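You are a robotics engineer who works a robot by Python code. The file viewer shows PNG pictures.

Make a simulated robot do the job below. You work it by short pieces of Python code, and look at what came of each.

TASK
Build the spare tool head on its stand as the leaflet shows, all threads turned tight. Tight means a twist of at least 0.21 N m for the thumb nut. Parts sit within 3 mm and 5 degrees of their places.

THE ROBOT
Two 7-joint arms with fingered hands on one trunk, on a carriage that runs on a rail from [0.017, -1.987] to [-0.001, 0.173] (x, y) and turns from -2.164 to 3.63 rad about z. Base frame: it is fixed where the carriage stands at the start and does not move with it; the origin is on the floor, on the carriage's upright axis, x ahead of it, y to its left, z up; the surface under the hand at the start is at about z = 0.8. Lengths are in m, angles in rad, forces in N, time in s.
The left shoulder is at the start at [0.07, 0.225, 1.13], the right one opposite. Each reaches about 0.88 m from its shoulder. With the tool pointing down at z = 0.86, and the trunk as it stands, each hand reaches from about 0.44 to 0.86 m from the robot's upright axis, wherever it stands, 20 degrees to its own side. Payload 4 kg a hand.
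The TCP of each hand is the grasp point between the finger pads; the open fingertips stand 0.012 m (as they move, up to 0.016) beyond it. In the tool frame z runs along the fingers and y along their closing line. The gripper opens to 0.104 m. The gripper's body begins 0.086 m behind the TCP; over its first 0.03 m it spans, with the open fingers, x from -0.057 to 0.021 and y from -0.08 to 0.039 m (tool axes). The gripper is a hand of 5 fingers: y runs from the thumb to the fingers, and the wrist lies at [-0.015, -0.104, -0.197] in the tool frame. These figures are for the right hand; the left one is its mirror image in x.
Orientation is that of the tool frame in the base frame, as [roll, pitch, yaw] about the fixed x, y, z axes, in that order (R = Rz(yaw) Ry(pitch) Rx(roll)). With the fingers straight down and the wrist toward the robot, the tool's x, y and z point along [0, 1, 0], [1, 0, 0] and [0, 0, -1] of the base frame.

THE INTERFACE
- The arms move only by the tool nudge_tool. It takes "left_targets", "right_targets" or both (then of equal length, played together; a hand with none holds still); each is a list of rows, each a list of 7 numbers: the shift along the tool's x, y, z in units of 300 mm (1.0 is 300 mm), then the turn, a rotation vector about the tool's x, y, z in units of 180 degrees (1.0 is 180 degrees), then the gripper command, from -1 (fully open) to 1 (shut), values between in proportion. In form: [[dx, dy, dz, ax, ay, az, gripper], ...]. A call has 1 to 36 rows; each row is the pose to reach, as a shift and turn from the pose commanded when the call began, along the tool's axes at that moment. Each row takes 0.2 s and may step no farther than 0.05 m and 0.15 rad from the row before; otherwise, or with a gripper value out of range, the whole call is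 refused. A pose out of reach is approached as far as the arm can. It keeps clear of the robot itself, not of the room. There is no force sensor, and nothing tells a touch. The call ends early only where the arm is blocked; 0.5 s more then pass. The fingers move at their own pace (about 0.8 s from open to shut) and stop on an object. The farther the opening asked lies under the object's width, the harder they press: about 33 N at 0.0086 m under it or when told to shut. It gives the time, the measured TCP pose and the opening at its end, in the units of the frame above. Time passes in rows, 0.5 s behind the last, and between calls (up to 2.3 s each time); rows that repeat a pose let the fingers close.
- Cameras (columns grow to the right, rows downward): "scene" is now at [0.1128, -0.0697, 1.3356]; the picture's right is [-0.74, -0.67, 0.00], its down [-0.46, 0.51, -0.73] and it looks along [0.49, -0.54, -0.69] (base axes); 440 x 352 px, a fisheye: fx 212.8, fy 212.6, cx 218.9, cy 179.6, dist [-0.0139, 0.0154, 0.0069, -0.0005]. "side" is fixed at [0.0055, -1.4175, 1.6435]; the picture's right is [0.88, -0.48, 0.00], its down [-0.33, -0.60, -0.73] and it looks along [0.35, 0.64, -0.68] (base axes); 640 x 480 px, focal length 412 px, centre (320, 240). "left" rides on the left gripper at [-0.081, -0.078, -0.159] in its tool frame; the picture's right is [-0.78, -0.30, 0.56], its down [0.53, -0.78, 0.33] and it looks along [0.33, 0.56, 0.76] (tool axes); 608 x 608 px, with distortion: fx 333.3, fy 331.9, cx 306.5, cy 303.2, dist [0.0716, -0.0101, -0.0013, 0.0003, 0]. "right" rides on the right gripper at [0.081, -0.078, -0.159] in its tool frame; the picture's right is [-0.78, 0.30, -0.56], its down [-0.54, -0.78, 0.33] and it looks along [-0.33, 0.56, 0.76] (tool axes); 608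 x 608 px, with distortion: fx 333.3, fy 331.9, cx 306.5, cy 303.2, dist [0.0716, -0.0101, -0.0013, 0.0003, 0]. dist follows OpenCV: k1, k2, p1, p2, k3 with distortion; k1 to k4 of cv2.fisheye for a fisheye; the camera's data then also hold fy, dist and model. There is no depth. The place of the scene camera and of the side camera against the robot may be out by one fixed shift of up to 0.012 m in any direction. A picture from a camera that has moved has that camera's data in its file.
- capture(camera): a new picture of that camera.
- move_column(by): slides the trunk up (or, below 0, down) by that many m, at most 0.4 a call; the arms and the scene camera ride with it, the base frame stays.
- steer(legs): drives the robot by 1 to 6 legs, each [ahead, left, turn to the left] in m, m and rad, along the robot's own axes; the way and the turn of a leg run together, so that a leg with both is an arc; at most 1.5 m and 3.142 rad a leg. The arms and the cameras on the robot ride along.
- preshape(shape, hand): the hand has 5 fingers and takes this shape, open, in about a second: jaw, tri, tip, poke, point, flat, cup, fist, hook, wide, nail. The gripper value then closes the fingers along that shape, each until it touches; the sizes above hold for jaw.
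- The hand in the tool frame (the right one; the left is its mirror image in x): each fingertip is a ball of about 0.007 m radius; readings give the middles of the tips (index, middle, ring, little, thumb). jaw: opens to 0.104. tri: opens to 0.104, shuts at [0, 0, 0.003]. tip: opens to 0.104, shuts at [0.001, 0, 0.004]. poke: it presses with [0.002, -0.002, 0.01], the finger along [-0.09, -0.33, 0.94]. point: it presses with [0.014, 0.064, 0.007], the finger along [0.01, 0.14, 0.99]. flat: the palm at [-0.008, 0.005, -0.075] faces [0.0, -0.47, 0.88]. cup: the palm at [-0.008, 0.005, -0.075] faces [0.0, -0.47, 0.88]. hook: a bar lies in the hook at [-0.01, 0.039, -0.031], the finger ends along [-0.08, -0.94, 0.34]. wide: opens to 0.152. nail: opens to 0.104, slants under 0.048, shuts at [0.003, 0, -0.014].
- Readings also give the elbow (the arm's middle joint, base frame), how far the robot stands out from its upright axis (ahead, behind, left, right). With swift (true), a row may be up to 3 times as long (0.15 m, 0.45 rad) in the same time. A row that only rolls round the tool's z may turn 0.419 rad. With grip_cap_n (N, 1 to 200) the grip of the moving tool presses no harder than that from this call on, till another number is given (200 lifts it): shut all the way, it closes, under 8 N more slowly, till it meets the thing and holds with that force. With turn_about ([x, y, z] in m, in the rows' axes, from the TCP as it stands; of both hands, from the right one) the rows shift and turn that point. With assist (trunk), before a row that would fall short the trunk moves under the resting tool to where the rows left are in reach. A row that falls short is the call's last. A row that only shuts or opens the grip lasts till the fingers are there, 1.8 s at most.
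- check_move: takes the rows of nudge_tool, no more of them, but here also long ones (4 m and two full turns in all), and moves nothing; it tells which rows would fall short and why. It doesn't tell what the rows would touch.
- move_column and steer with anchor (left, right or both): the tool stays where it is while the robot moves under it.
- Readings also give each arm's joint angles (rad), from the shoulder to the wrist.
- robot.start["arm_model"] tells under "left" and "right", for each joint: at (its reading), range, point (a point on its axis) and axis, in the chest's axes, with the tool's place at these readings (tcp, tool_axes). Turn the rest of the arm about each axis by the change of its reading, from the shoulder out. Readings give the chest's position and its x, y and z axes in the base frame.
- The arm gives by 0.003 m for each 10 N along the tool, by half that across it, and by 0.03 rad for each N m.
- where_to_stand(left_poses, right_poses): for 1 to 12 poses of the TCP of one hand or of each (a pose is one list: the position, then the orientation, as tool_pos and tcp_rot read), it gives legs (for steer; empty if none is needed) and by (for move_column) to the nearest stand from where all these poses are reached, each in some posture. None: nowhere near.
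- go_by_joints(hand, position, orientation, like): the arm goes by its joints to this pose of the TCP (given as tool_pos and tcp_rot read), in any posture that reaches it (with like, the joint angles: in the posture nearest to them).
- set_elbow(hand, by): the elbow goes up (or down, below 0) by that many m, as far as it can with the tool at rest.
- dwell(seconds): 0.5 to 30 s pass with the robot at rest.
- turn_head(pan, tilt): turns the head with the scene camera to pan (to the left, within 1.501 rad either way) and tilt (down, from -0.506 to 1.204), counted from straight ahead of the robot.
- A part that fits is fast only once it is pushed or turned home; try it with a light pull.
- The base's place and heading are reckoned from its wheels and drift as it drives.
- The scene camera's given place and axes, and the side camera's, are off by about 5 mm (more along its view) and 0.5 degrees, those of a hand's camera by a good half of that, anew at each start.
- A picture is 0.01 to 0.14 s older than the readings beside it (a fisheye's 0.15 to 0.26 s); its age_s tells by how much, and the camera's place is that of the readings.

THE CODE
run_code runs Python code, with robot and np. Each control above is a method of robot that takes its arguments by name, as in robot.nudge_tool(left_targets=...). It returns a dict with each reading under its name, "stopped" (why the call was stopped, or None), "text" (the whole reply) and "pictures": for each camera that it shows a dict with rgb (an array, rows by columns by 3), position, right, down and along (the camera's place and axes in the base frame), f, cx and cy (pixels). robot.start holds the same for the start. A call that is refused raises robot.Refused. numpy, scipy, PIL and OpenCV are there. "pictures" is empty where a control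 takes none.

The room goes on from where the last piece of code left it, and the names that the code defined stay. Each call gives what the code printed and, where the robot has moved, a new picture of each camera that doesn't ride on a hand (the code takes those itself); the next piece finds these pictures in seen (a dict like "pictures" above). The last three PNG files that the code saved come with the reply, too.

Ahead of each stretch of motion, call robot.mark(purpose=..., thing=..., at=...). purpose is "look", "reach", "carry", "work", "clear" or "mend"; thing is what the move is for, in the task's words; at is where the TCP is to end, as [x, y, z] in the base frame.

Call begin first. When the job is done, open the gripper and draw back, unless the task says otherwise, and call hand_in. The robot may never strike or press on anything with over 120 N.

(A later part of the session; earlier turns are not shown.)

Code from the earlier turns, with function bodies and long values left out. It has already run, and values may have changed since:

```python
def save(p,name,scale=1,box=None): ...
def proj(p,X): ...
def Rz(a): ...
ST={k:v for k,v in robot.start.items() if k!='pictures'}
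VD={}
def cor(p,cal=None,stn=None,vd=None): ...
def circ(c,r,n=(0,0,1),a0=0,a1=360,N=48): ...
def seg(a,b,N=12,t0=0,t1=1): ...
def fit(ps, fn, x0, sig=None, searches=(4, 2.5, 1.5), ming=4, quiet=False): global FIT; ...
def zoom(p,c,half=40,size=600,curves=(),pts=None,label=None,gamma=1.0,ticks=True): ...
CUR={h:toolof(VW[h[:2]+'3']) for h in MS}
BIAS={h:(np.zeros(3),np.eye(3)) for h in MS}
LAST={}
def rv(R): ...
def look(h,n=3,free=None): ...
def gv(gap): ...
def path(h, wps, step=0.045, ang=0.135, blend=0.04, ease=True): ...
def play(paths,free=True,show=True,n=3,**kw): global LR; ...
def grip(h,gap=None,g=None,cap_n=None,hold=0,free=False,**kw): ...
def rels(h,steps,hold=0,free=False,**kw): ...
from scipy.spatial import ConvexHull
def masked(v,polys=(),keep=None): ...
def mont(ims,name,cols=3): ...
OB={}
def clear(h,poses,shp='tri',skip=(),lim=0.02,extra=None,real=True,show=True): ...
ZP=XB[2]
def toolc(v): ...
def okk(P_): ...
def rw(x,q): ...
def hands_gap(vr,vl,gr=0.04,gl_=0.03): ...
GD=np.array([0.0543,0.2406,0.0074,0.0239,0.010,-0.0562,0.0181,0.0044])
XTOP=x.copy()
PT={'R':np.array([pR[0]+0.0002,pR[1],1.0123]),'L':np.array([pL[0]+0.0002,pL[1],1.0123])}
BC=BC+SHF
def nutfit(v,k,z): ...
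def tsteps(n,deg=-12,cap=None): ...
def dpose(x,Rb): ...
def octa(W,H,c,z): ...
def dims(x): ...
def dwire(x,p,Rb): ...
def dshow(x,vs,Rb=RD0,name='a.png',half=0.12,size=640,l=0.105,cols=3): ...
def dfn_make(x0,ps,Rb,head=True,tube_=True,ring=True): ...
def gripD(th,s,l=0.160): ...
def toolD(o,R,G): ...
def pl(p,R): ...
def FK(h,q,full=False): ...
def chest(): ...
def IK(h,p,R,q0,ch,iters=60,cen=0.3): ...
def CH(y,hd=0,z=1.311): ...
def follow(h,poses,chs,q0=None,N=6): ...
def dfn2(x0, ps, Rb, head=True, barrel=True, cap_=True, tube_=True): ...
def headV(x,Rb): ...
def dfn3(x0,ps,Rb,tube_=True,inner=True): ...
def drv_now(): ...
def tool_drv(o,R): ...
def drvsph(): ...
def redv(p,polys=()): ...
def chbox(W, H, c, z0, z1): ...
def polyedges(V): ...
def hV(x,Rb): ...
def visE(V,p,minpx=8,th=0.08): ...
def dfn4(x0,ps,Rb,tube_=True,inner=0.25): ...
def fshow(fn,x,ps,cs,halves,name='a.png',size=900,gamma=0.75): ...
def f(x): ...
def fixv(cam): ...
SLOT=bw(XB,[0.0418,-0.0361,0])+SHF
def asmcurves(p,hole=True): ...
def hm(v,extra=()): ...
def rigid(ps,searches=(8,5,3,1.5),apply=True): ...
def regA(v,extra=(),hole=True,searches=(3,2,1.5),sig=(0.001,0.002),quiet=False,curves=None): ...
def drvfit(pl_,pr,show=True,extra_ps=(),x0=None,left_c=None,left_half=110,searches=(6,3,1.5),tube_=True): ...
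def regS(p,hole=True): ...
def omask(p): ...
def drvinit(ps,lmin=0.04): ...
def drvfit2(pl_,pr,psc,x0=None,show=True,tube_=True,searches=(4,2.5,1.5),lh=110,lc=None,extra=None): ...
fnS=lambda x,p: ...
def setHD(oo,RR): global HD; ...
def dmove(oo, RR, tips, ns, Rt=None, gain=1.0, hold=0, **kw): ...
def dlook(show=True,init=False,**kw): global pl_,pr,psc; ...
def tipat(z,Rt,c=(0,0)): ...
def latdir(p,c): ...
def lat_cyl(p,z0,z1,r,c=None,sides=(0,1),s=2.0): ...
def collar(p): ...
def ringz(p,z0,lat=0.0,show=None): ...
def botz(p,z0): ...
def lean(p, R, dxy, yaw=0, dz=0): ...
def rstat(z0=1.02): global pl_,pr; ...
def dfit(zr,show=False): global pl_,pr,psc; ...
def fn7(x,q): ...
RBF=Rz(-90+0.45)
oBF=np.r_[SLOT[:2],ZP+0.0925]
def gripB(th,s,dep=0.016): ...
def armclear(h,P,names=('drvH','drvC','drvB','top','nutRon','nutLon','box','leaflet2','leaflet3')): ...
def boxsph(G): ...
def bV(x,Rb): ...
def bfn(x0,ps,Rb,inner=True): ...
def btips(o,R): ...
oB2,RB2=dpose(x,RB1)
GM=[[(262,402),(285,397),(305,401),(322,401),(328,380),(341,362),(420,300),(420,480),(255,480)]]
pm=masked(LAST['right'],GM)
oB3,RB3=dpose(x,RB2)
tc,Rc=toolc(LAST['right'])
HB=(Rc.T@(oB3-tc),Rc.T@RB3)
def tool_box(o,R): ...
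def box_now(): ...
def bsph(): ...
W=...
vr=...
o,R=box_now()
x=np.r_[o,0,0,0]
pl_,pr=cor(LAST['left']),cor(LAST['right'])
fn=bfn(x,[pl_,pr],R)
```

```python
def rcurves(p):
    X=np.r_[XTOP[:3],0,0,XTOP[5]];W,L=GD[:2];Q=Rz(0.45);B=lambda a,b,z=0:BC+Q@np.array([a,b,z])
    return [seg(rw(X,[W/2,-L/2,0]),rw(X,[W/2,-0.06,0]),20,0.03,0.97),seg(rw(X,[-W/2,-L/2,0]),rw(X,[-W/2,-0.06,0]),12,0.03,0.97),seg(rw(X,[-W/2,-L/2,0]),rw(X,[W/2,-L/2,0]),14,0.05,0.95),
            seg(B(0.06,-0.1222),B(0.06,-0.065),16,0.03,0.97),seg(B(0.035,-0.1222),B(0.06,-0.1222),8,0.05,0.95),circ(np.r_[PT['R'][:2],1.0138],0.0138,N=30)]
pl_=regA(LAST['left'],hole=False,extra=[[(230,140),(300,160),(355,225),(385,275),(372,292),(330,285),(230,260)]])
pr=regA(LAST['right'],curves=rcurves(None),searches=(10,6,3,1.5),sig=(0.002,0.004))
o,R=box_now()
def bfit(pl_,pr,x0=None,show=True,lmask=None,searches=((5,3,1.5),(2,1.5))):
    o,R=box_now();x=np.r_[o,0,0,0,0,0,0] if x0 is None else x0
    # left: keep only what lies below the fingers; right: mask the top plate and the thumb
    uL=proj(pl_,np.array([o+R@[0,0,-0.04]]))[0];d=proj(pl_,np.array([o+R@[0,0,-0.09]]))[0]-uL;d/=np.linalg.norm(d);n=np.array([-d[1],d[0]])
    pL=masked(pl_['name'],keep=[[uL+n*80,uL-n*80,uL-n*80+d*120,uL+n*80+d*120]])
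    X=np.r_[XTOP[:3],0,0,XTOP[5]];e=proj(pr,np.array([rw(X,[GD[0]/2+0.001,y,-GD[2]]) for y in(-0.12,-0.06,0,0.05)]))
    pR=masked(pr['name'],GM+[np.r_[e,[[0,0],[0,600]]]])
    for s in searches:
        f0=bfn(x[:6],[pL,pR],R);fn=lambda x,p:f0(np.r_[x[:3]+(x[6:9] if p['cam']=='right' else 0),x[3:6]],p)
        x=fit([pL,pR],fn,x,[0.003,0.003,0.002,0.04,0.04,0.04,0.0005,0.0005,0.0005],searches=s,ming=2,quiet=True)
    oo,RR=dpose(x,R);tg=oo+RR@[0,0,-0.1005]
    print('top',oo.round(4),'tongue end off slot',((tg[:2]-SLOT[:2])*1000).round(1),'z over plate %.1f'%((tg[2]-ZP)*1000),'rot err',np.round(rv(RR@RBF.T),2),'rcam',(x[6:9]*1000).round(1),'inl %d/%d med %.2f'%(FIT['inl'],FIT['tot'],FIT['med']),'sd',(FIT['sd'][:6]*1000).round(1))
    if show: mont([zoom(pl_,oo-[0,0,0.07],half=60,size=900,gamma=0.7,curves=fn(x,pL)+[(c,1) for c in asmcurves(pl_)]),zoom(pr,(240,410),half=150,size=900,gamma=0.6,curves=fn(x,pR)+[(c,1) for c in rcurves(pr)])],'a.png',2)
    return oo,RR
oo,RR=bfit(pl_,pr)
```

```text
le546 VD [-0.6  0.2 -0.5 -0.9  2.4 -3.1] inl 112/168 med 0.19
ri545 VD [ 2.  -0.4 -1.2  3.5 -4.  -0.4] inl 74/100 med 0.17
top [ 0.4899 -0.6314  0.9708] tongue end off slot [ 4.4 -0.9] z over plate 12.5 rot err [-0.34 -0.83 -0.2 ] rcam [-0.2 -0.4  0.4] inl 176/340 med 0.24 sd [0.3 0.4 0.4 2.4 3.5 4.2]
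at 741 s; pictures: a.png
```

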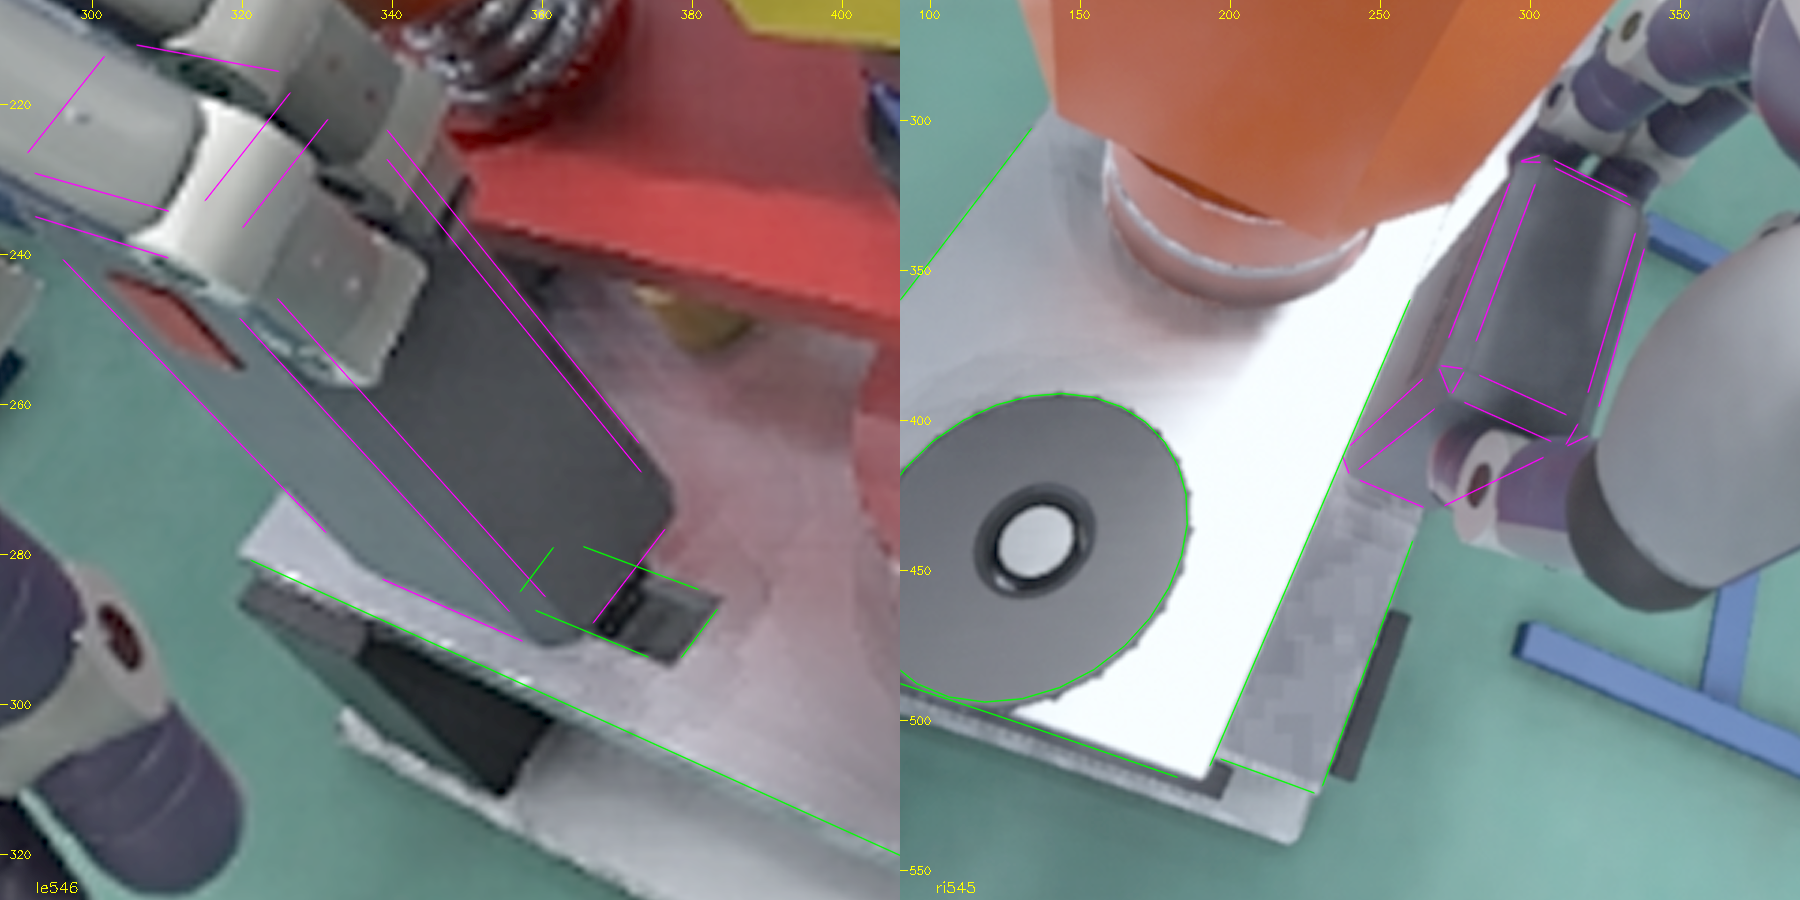

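```python
def setHB(oo,RR):
    global HB
    tc,Rc=toolc(LAST['right']);HB=(Rc.T@(oo-tc),Rc.T@RR)
def blook(**kw):
    global pl_,pr
    look('left');o,R=box_now();u=proj(cor(LAST['left']),bV(np.r_[o,0,0,0],R));hu=u[ConvexHull(u).vertices];hu=hu.mean(0)+(hu-hu.mean(0))*1.06
    pl_=regA(LAST['left'],hole=False,extra=[hu,[(230,140),(300,160),(355,225),(330,285),(230,260)]],quiet=True)
    pr=regA(LAST['right'],curves=rcurves(None),searches=(10,6,3,1.5),sig=(0.002,0.004))
    r=bfit(pl_,pr,**kw);print(ST['right_fingertips']);return r
setHB(oo,RR);tg=oo+RR@[0,0,-0.1005]
v=dmove(tg,RR,[np.r_[SLOT[:2],ZP+0.007],np.r_[SLOT[:2],ZP+0.003]],[2,2],Rt=RBF)
play({'right':v},free=False);oo,RR=blook()
```

```text
right ri547 t 742.5 p [ 0.4885 -0.6326  0.9465] rot [12.76  0.29 90.37] meas-cmd [-0.2 -2.8 -0.7] [ 0.13 -0.53  0.02] gap 0.0437 chest z 1.3113
ri547 VD [ 2.7 -1.4 -0.1  3.2 -4.   0.1] inl 72/100 med 0.19
top [ 0.4881 -0.6297  0.9612] tongue end off slot [1.4 1.6] z over plate 2.9 rot err [ 0.11 -0.15  0.06] rcam [-0.5 -0.2  0.3] inl 166/340 med 0.22 sd [0.3 0.4 0.4 3.3 4.4 4.4]
[[0.0088, 0.0302, 0.0039], [-0.0089, 0.0308, 0.0045], [-0.0253, -0.0057, -0.0662], [-0.0374, -0.0062, -0.0697], [-0.0002, -0.0294, 0.0034]]
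at 742 s; pictures: scene, side, a.png
```

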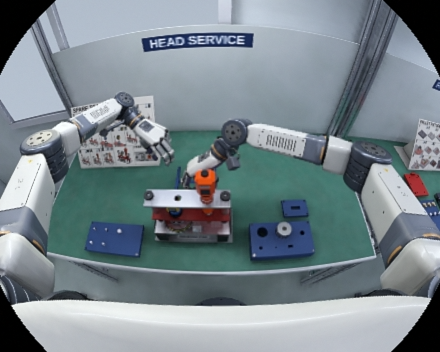

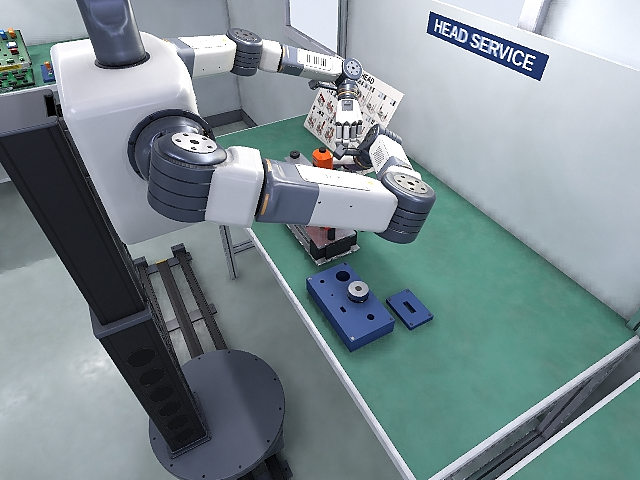

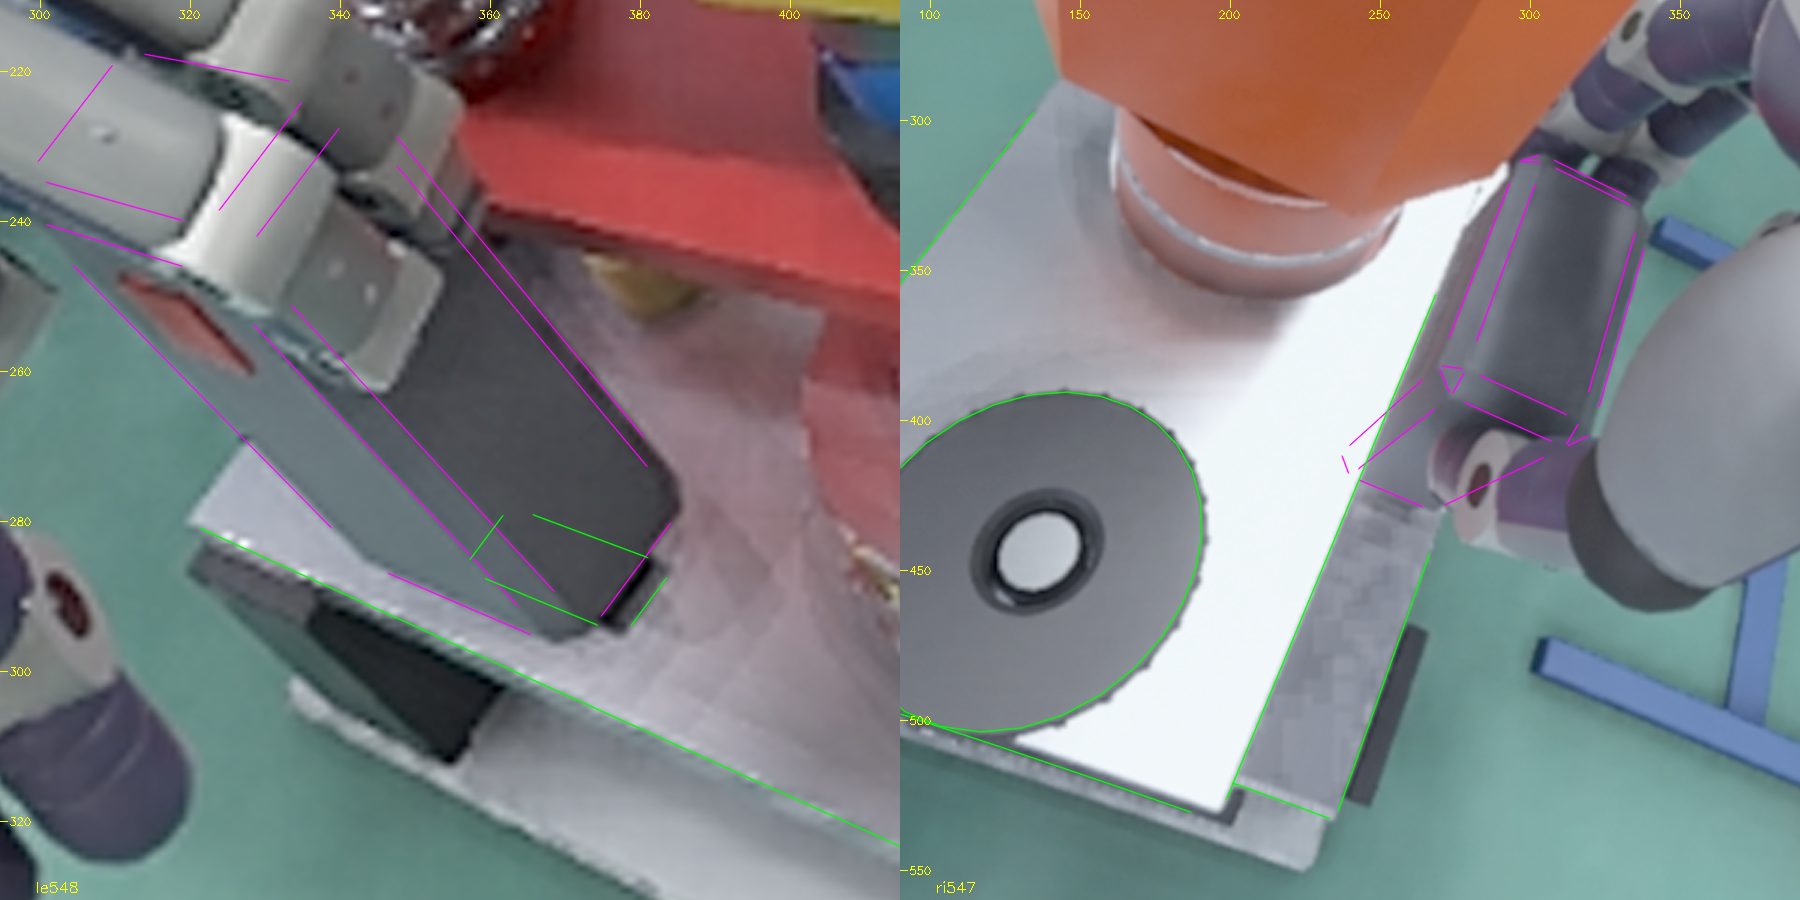

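```python
def rect(c,R,a,b,z): return np.array([c+R@[sa*a/2,sb*b/2,z] for sa,sb in((1,1),(1,-1),(-1,-1),(-1,1),(1,1))])
sl_=rect(SLOT,RBF,0.037,0.0127,0);ims=[]
ims.append(zoom(pl_,(376,287),half=14,size=620,gamma=0.55,curves=[rect(oo,RR,0.036,0.0116,-0.1005),(sl_,1)]));ims.append(zoom(pl_,(376,287),half=14,size=620,gamma=0.55))
p=cor('le546');ims.append(zoom(p,(375,287),half=14,size=620,gamma=0.55,curves=[(sl_,1)]))
for v in('le507','ri508','ri538'):
    p=cor(v);L=np.linalg.norm(p['position']-SLOT);ims.append(zoom(p,SLOT,half=0.024*333/L,size=620,gamma=0.8,curves=[(sl_,1)]))
mont(ims,'a.png',3)
```

```text
at 742 s; pictures: a.png
```

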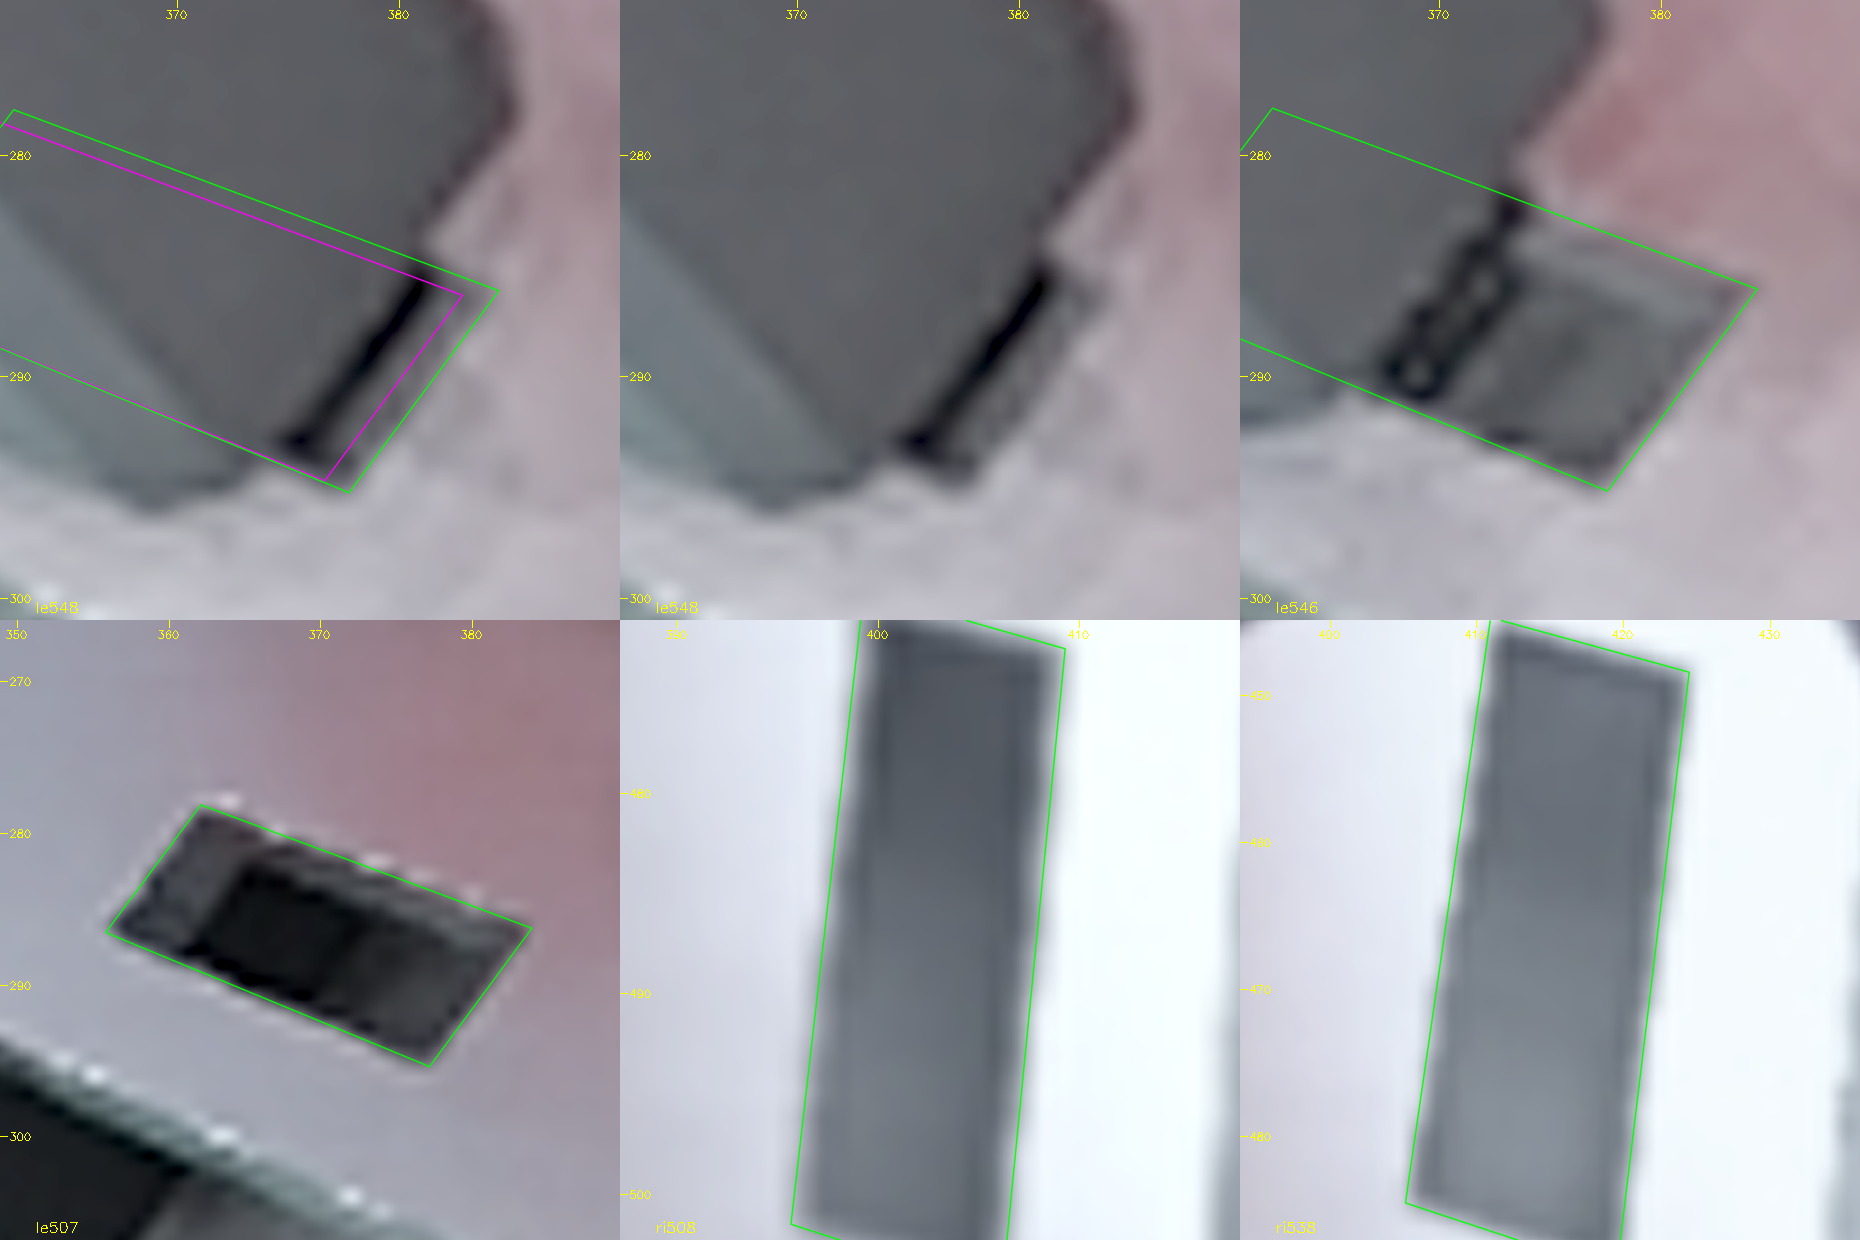

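```python
setHB(oo,RR)
robot.mark(purpose="work",thing="battery",at=[0.4873,-0.6333,0.9355])
rels('right',[((-0.0011,-0.0007,-0.001),1),((0,0,-0.006),3)]);oo,RR=blook()
```

```text
right ri549 t 743.4 p [ 0.4875 -0.632   0.9445] rot [12.68  0.17 90.26] meas-cmd [-0.1 -1.4  4.3] [ 0.25 -0.61 -0.09] gap 0.0436 chest z 1.3101
ri549 VD [ 2.  -1.5  0.6 -4.3 -7.2 -0.5] inl 69/100 med 0.25
top [ 0.4862 -0.6301  0.9582] tongue end off slot [0.  1.3] z over plate -0.1 rot err [ 0.19 -0.4   0.01] rcam [-0.1 -0.2  0.1] inl 155/352 med 0.21 sd [0.3 0.4 0.4 5.9 4.9 4.5]
[[0.0088, 0.0302, 0.0039], [-0.0089, 0.0308, 0.0045], [-0.0253, -0.0057, -0.0662], [-0.0374, -0.0062, -0.0697], [0.0006, -0.0308, 0.0028]]
at 743 s; pictures: scene, side, a.png
```

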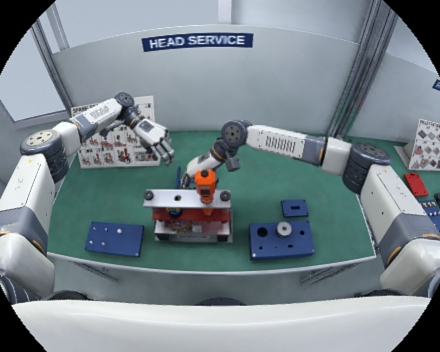

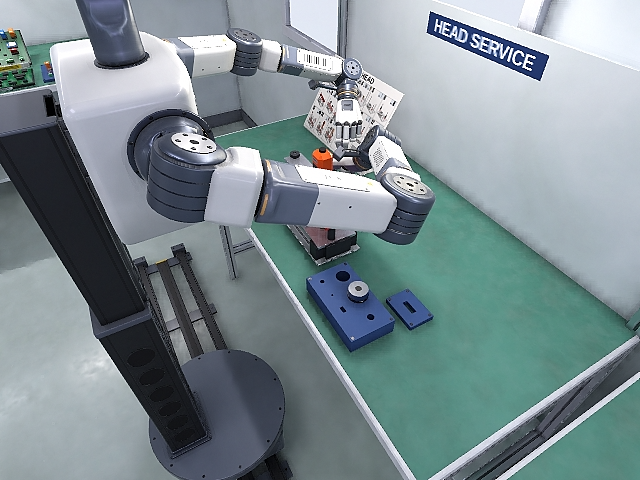

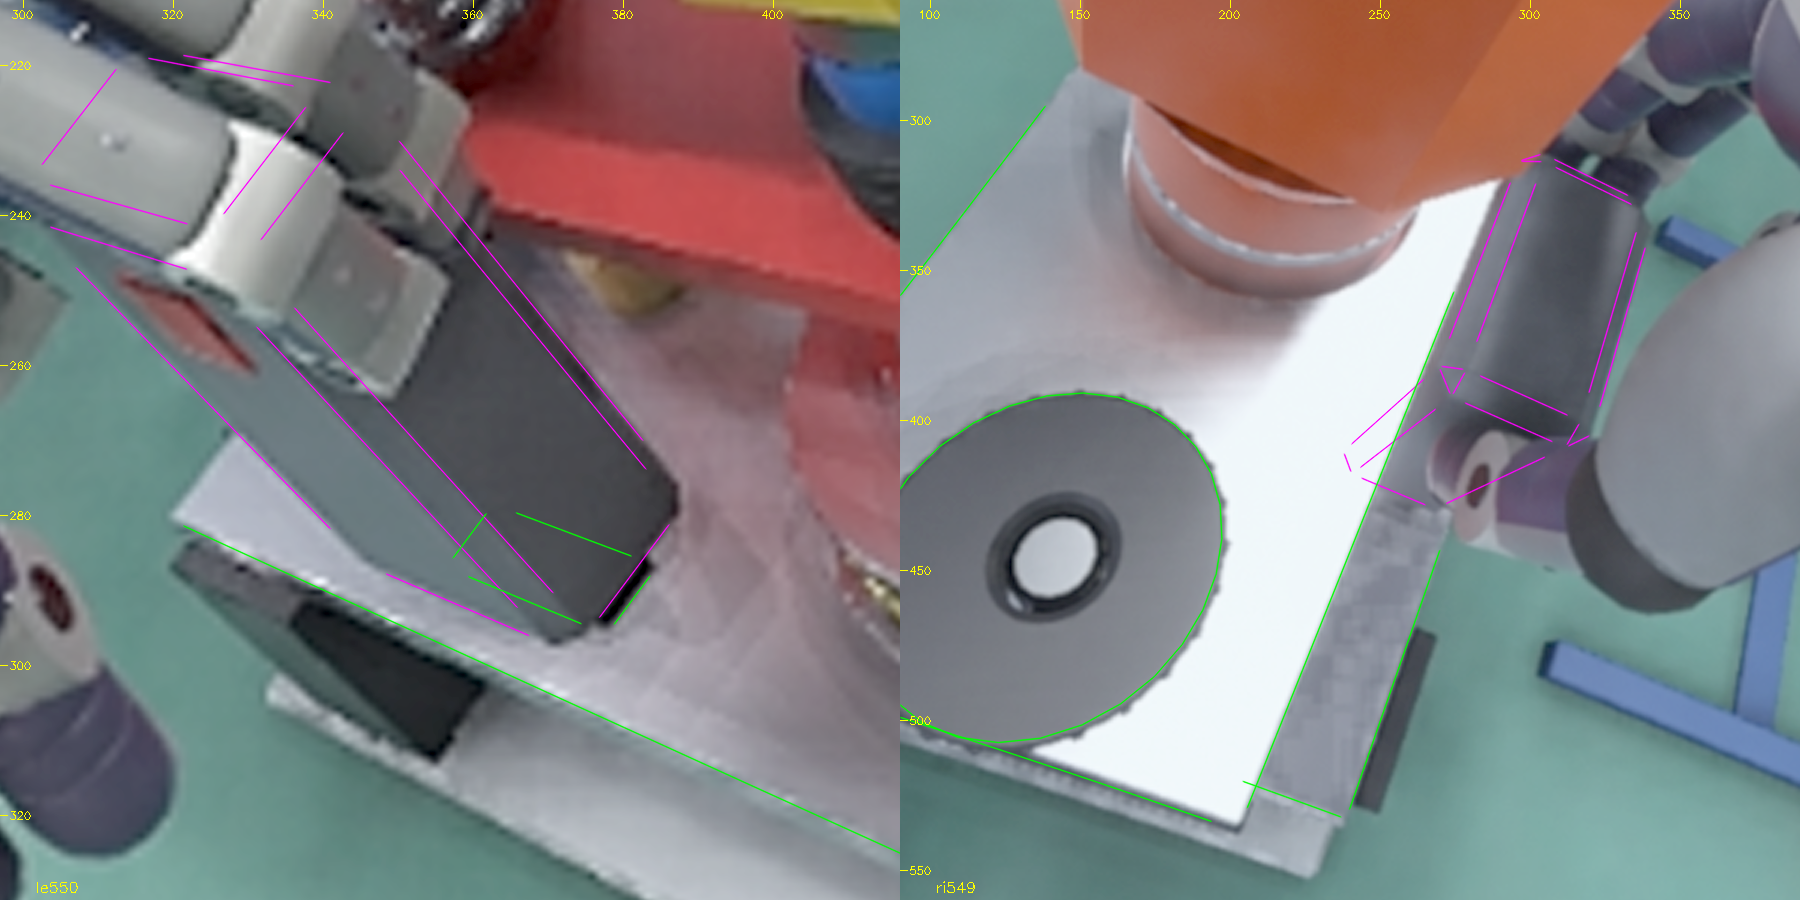

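```python
ims=[zoom(pl_,(378,288),half=12,size=900,gamma=0.55,curves=[rect(oo,RR,0.036,0.0116,-0.1005),(sl_,1)]),zoom(pl_,(378,288),half=12,size=900,gamma=0.55)]
mont(ims,'a.png',2)
for d in np.eye(3): print(d,(proj(pl_,(SLOT+[0,0.0185,0]+d*0.001)[None])-proj(pl_,(SLOT+[0,0.0185,0])[None])).round(2))
```

```text
[1. 0. 0.] [[-0.54  0.72]]
[0. 1. 0.] [[0.63 0.26]]
[0. 0. 1.] [[-0.44 -0.49]]
at 743 s; pictures: a.png
```

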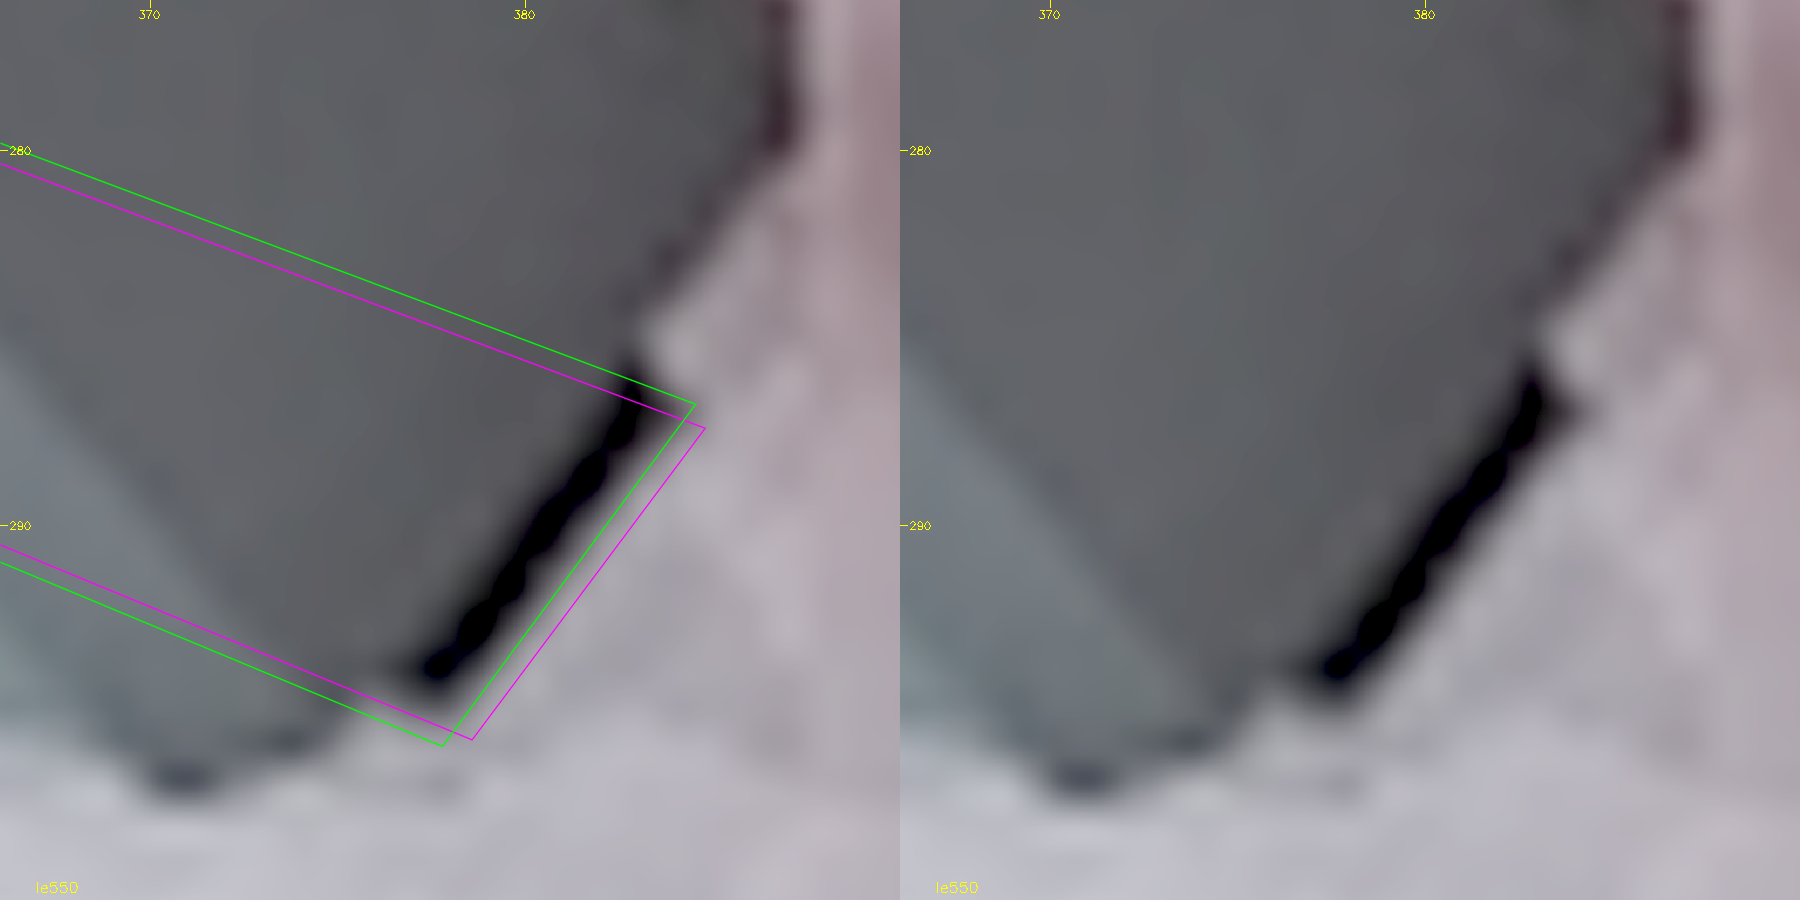

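```python
rels('right',[((0,-0.0004,0.0068),2),((0,-0.0005,-0.002),1),((0,0,-0.004),2)]);oo,RR=blook()
save(zoom(pl_,(378,288),half=14,size=700,gamma=0.55,curves=[(sl_,1)]),'b.png')
```

```text
right ri551 t 744.7 p [ 0.4893 -0.6313  0.943 ] rot [12.7   0.12 90.35] meas-cmd [1.7 0.1 1.9] [ 0.29 -0.59  0.  ] gap 0.0436 chest z 1.3101
ri551 VD [ 0.8 -1.8 -0.2 -7.1 -7.6  0.6] inl 63/100 med 0.23
top [ 0.4868 -0.6305  0.9569] tongue end off slot [-0.  -0.2] z over plate -1.4 rot err [-0.43 -0.1  -0.21] rcam [-0.2 -0.2  0.2] inl 161/366 med 0.20 sd [0.3 0.4 0.4 4.4 4.6 4.5]
[[0.0088, 0.0302, 0.0039], [-0.0089, 0.0308, 0.0045], [-0.0253, -0.0057, -0.0662], [-0.0374, -0.0062, -0.0697], [0.0006, -0.0308, 0.0028]]
at 745 s; pictures: scene, side, a.png, b.png
```

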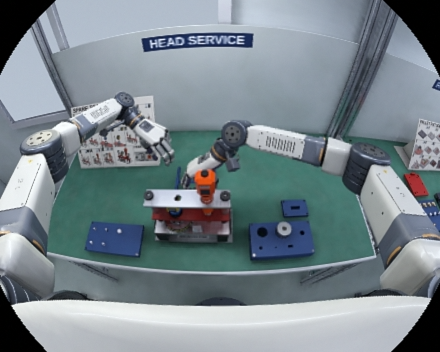

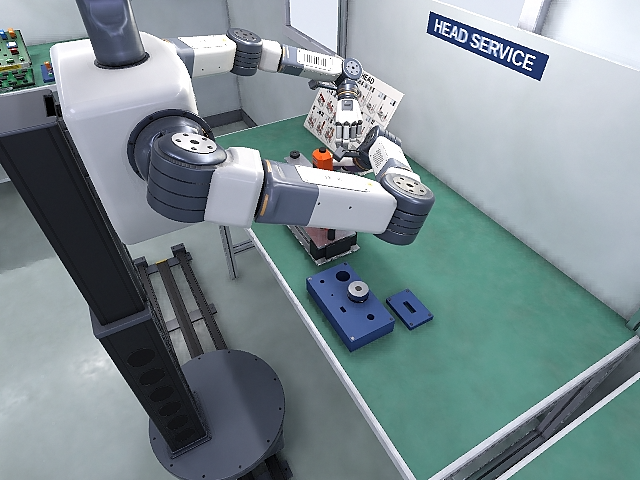

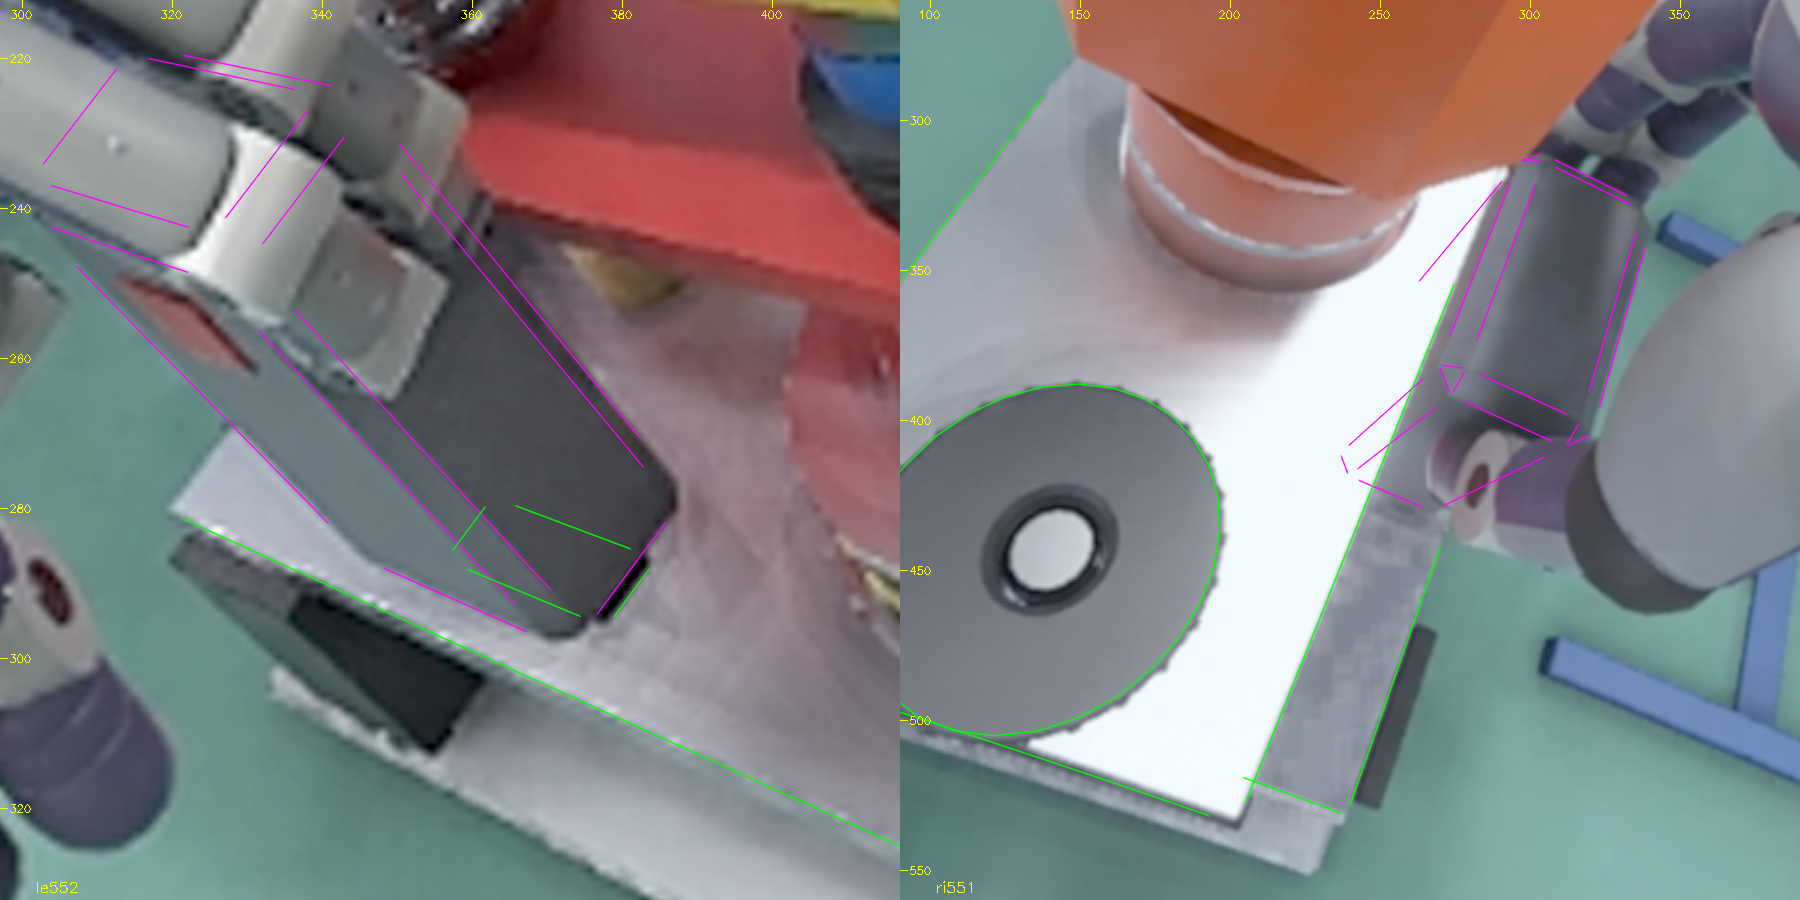

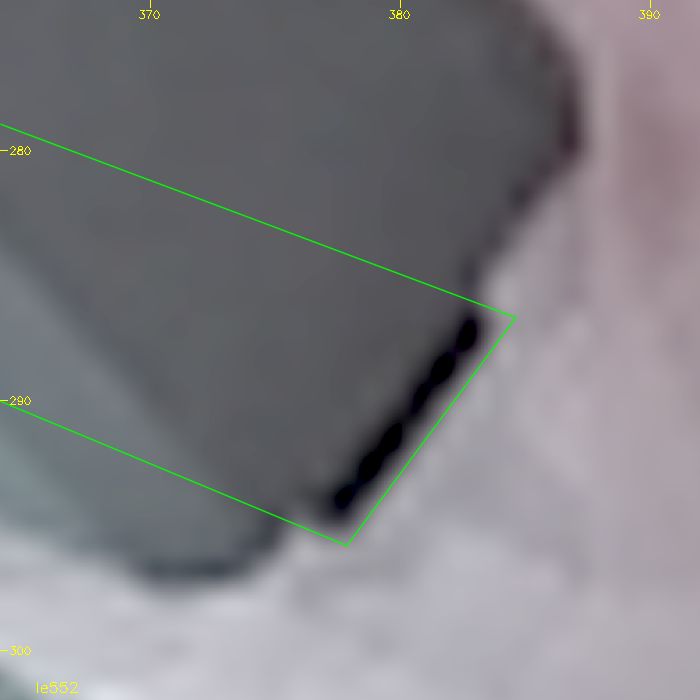

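```python
setHB(oo,RR)
rels('right',[((0.0006,0.0006,-0.002),1),((0,0,-0.0065),3)],hold=1);oo,RR=blook()
```

```text
right ri553 t 745.9 p [ 0.4882 -0.6307  0.939 ] rot [12.63  0.15 90.27] meas-cmd [-0.1  0.1  6.5] [ 0.27 -0.67 -0.07] gap 0.0431 chest z 1.3104
ri553 VD [ 2.5 -1.7 -0.6 -7.1 -7.6 -0.8] inl 68/100 med 0.22
top [ 0.4871 -0.6294  0.954 ] tongue end off slot [ 0.1 -0.8] z over plate -4.3 rot err [-1.39  0.03 -0.55] rcam [-0.4 -0.3  0.4] inl 161/353 med 0.20 sd [0.3 0.4 0.4 3.2 4.6 4.3]
[[0.0088, 0.0302, 0.0039], [-0.0083, 0.0301, 0.0042], [-0.0253, -0.0057, -0.0662], [-0.0374, -0.0062, -0.0697], [0.0014, -0.031, 0.0025]]
at 746 s; pictures: scene, side, a.png
```

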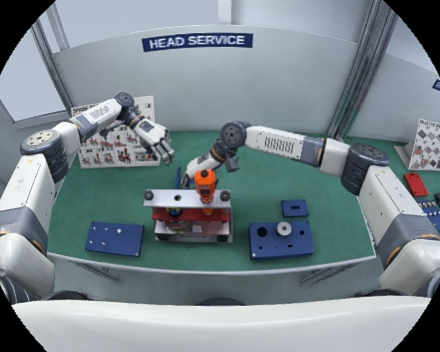

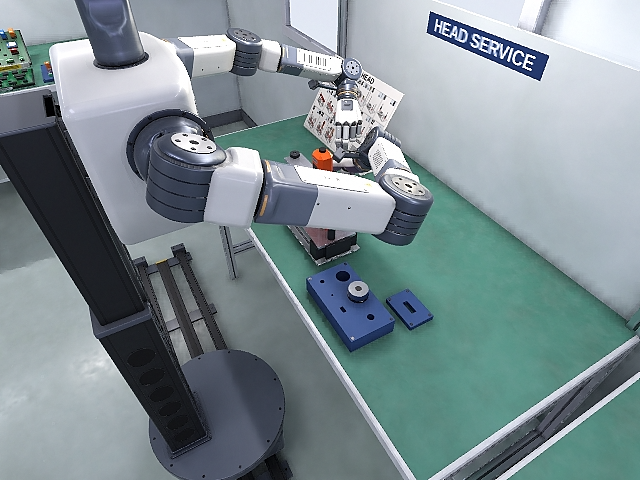

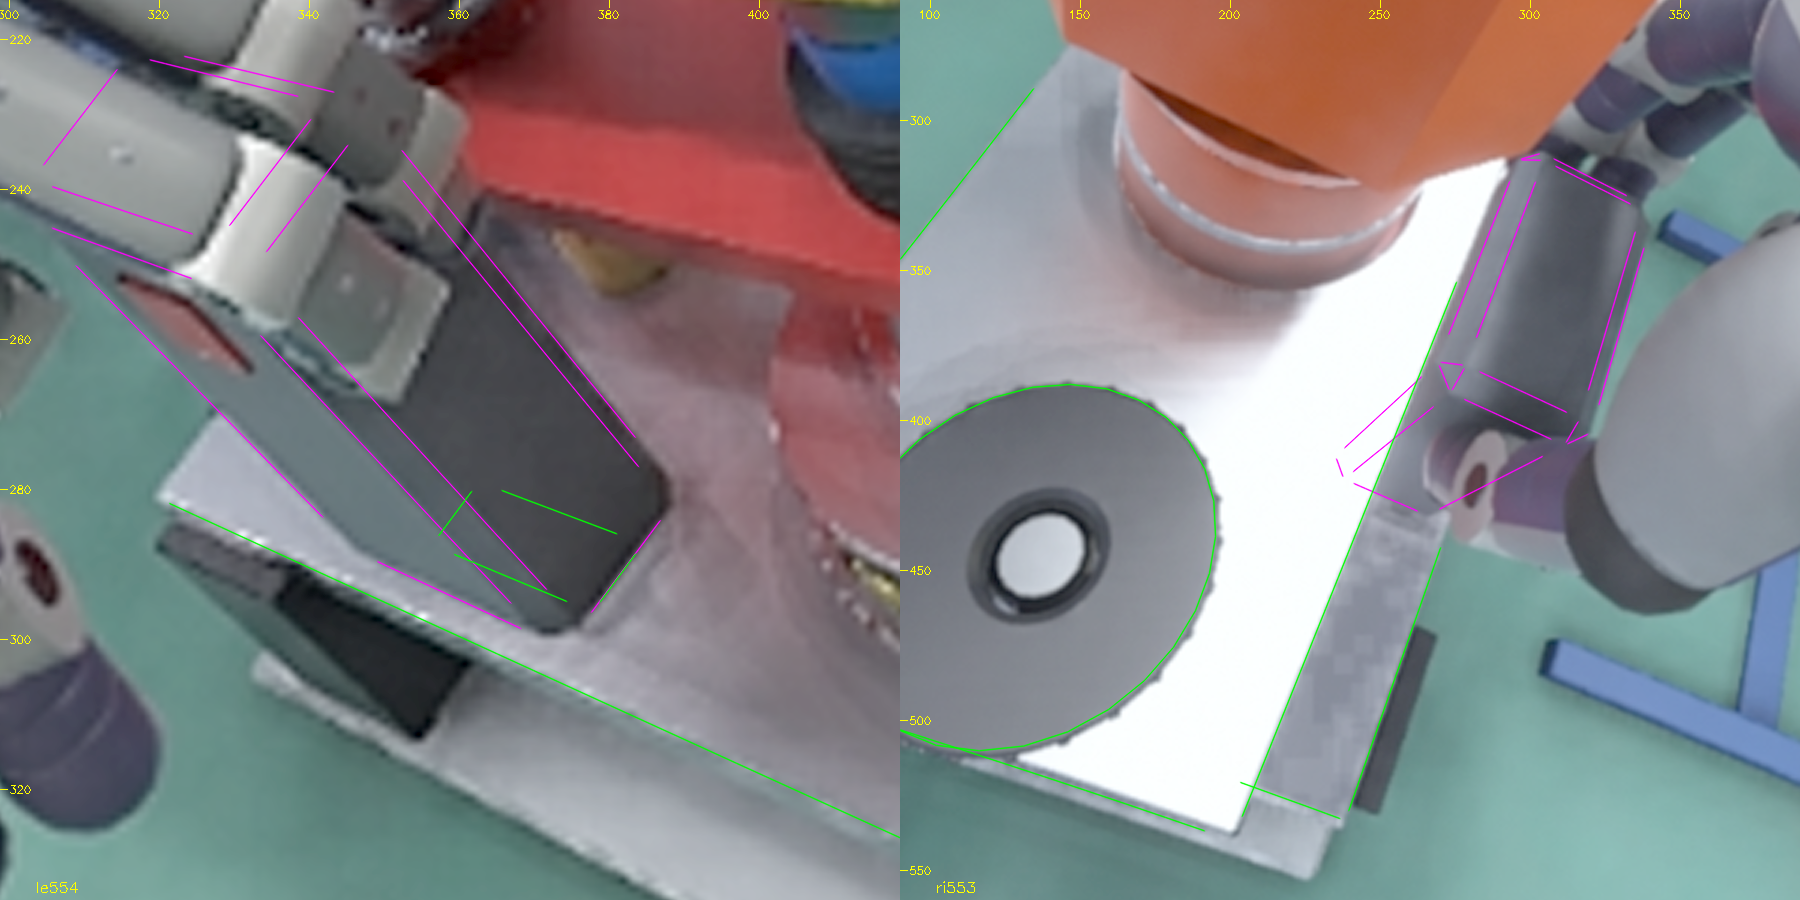

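```python
setHB(oo,RR)
rels('right',[((0,-0.0006,0),1),((0,-0.0012,-0.008),3)],hold=1,grip_cap_n=33);oo,RR=blook()
```

```text
right ri555 t 747.1 p [ 0.489  -0.632   0.9351] rot [12.65  0.08 90.37] meas-cmd [ 0.7  0.6 10.6] [ 0.34 -0.64  0.02] gap 0.0402 chest z 1.3105
ri555 VD [ 1.3 -1.9 -0.  -5.8 -5.  -0.2] inl 66/100 med 0.19
top [ 0.4877 -0.6314  0.9501] tongue end off slot [0.3 0.5] z over plate -8.1 rot err [ 0.52  0.3  -0.24] rcam [-0.1  0.1 -0.1] inl 160/364 med 0.17 sd [0.3 0.4 0.4 3.9 4.7 4.5]
[[0.0081, 0.0299, 0.0038], [-0.0096, 0.0305, 0.0045], [-0.0253, -0.0057, -0.0662], [-0.0374, -0.0062, -0.0697], [-0.0006, -0.0312, 0.0029]]
at 747 s; pictures: scene, side, a.png
```

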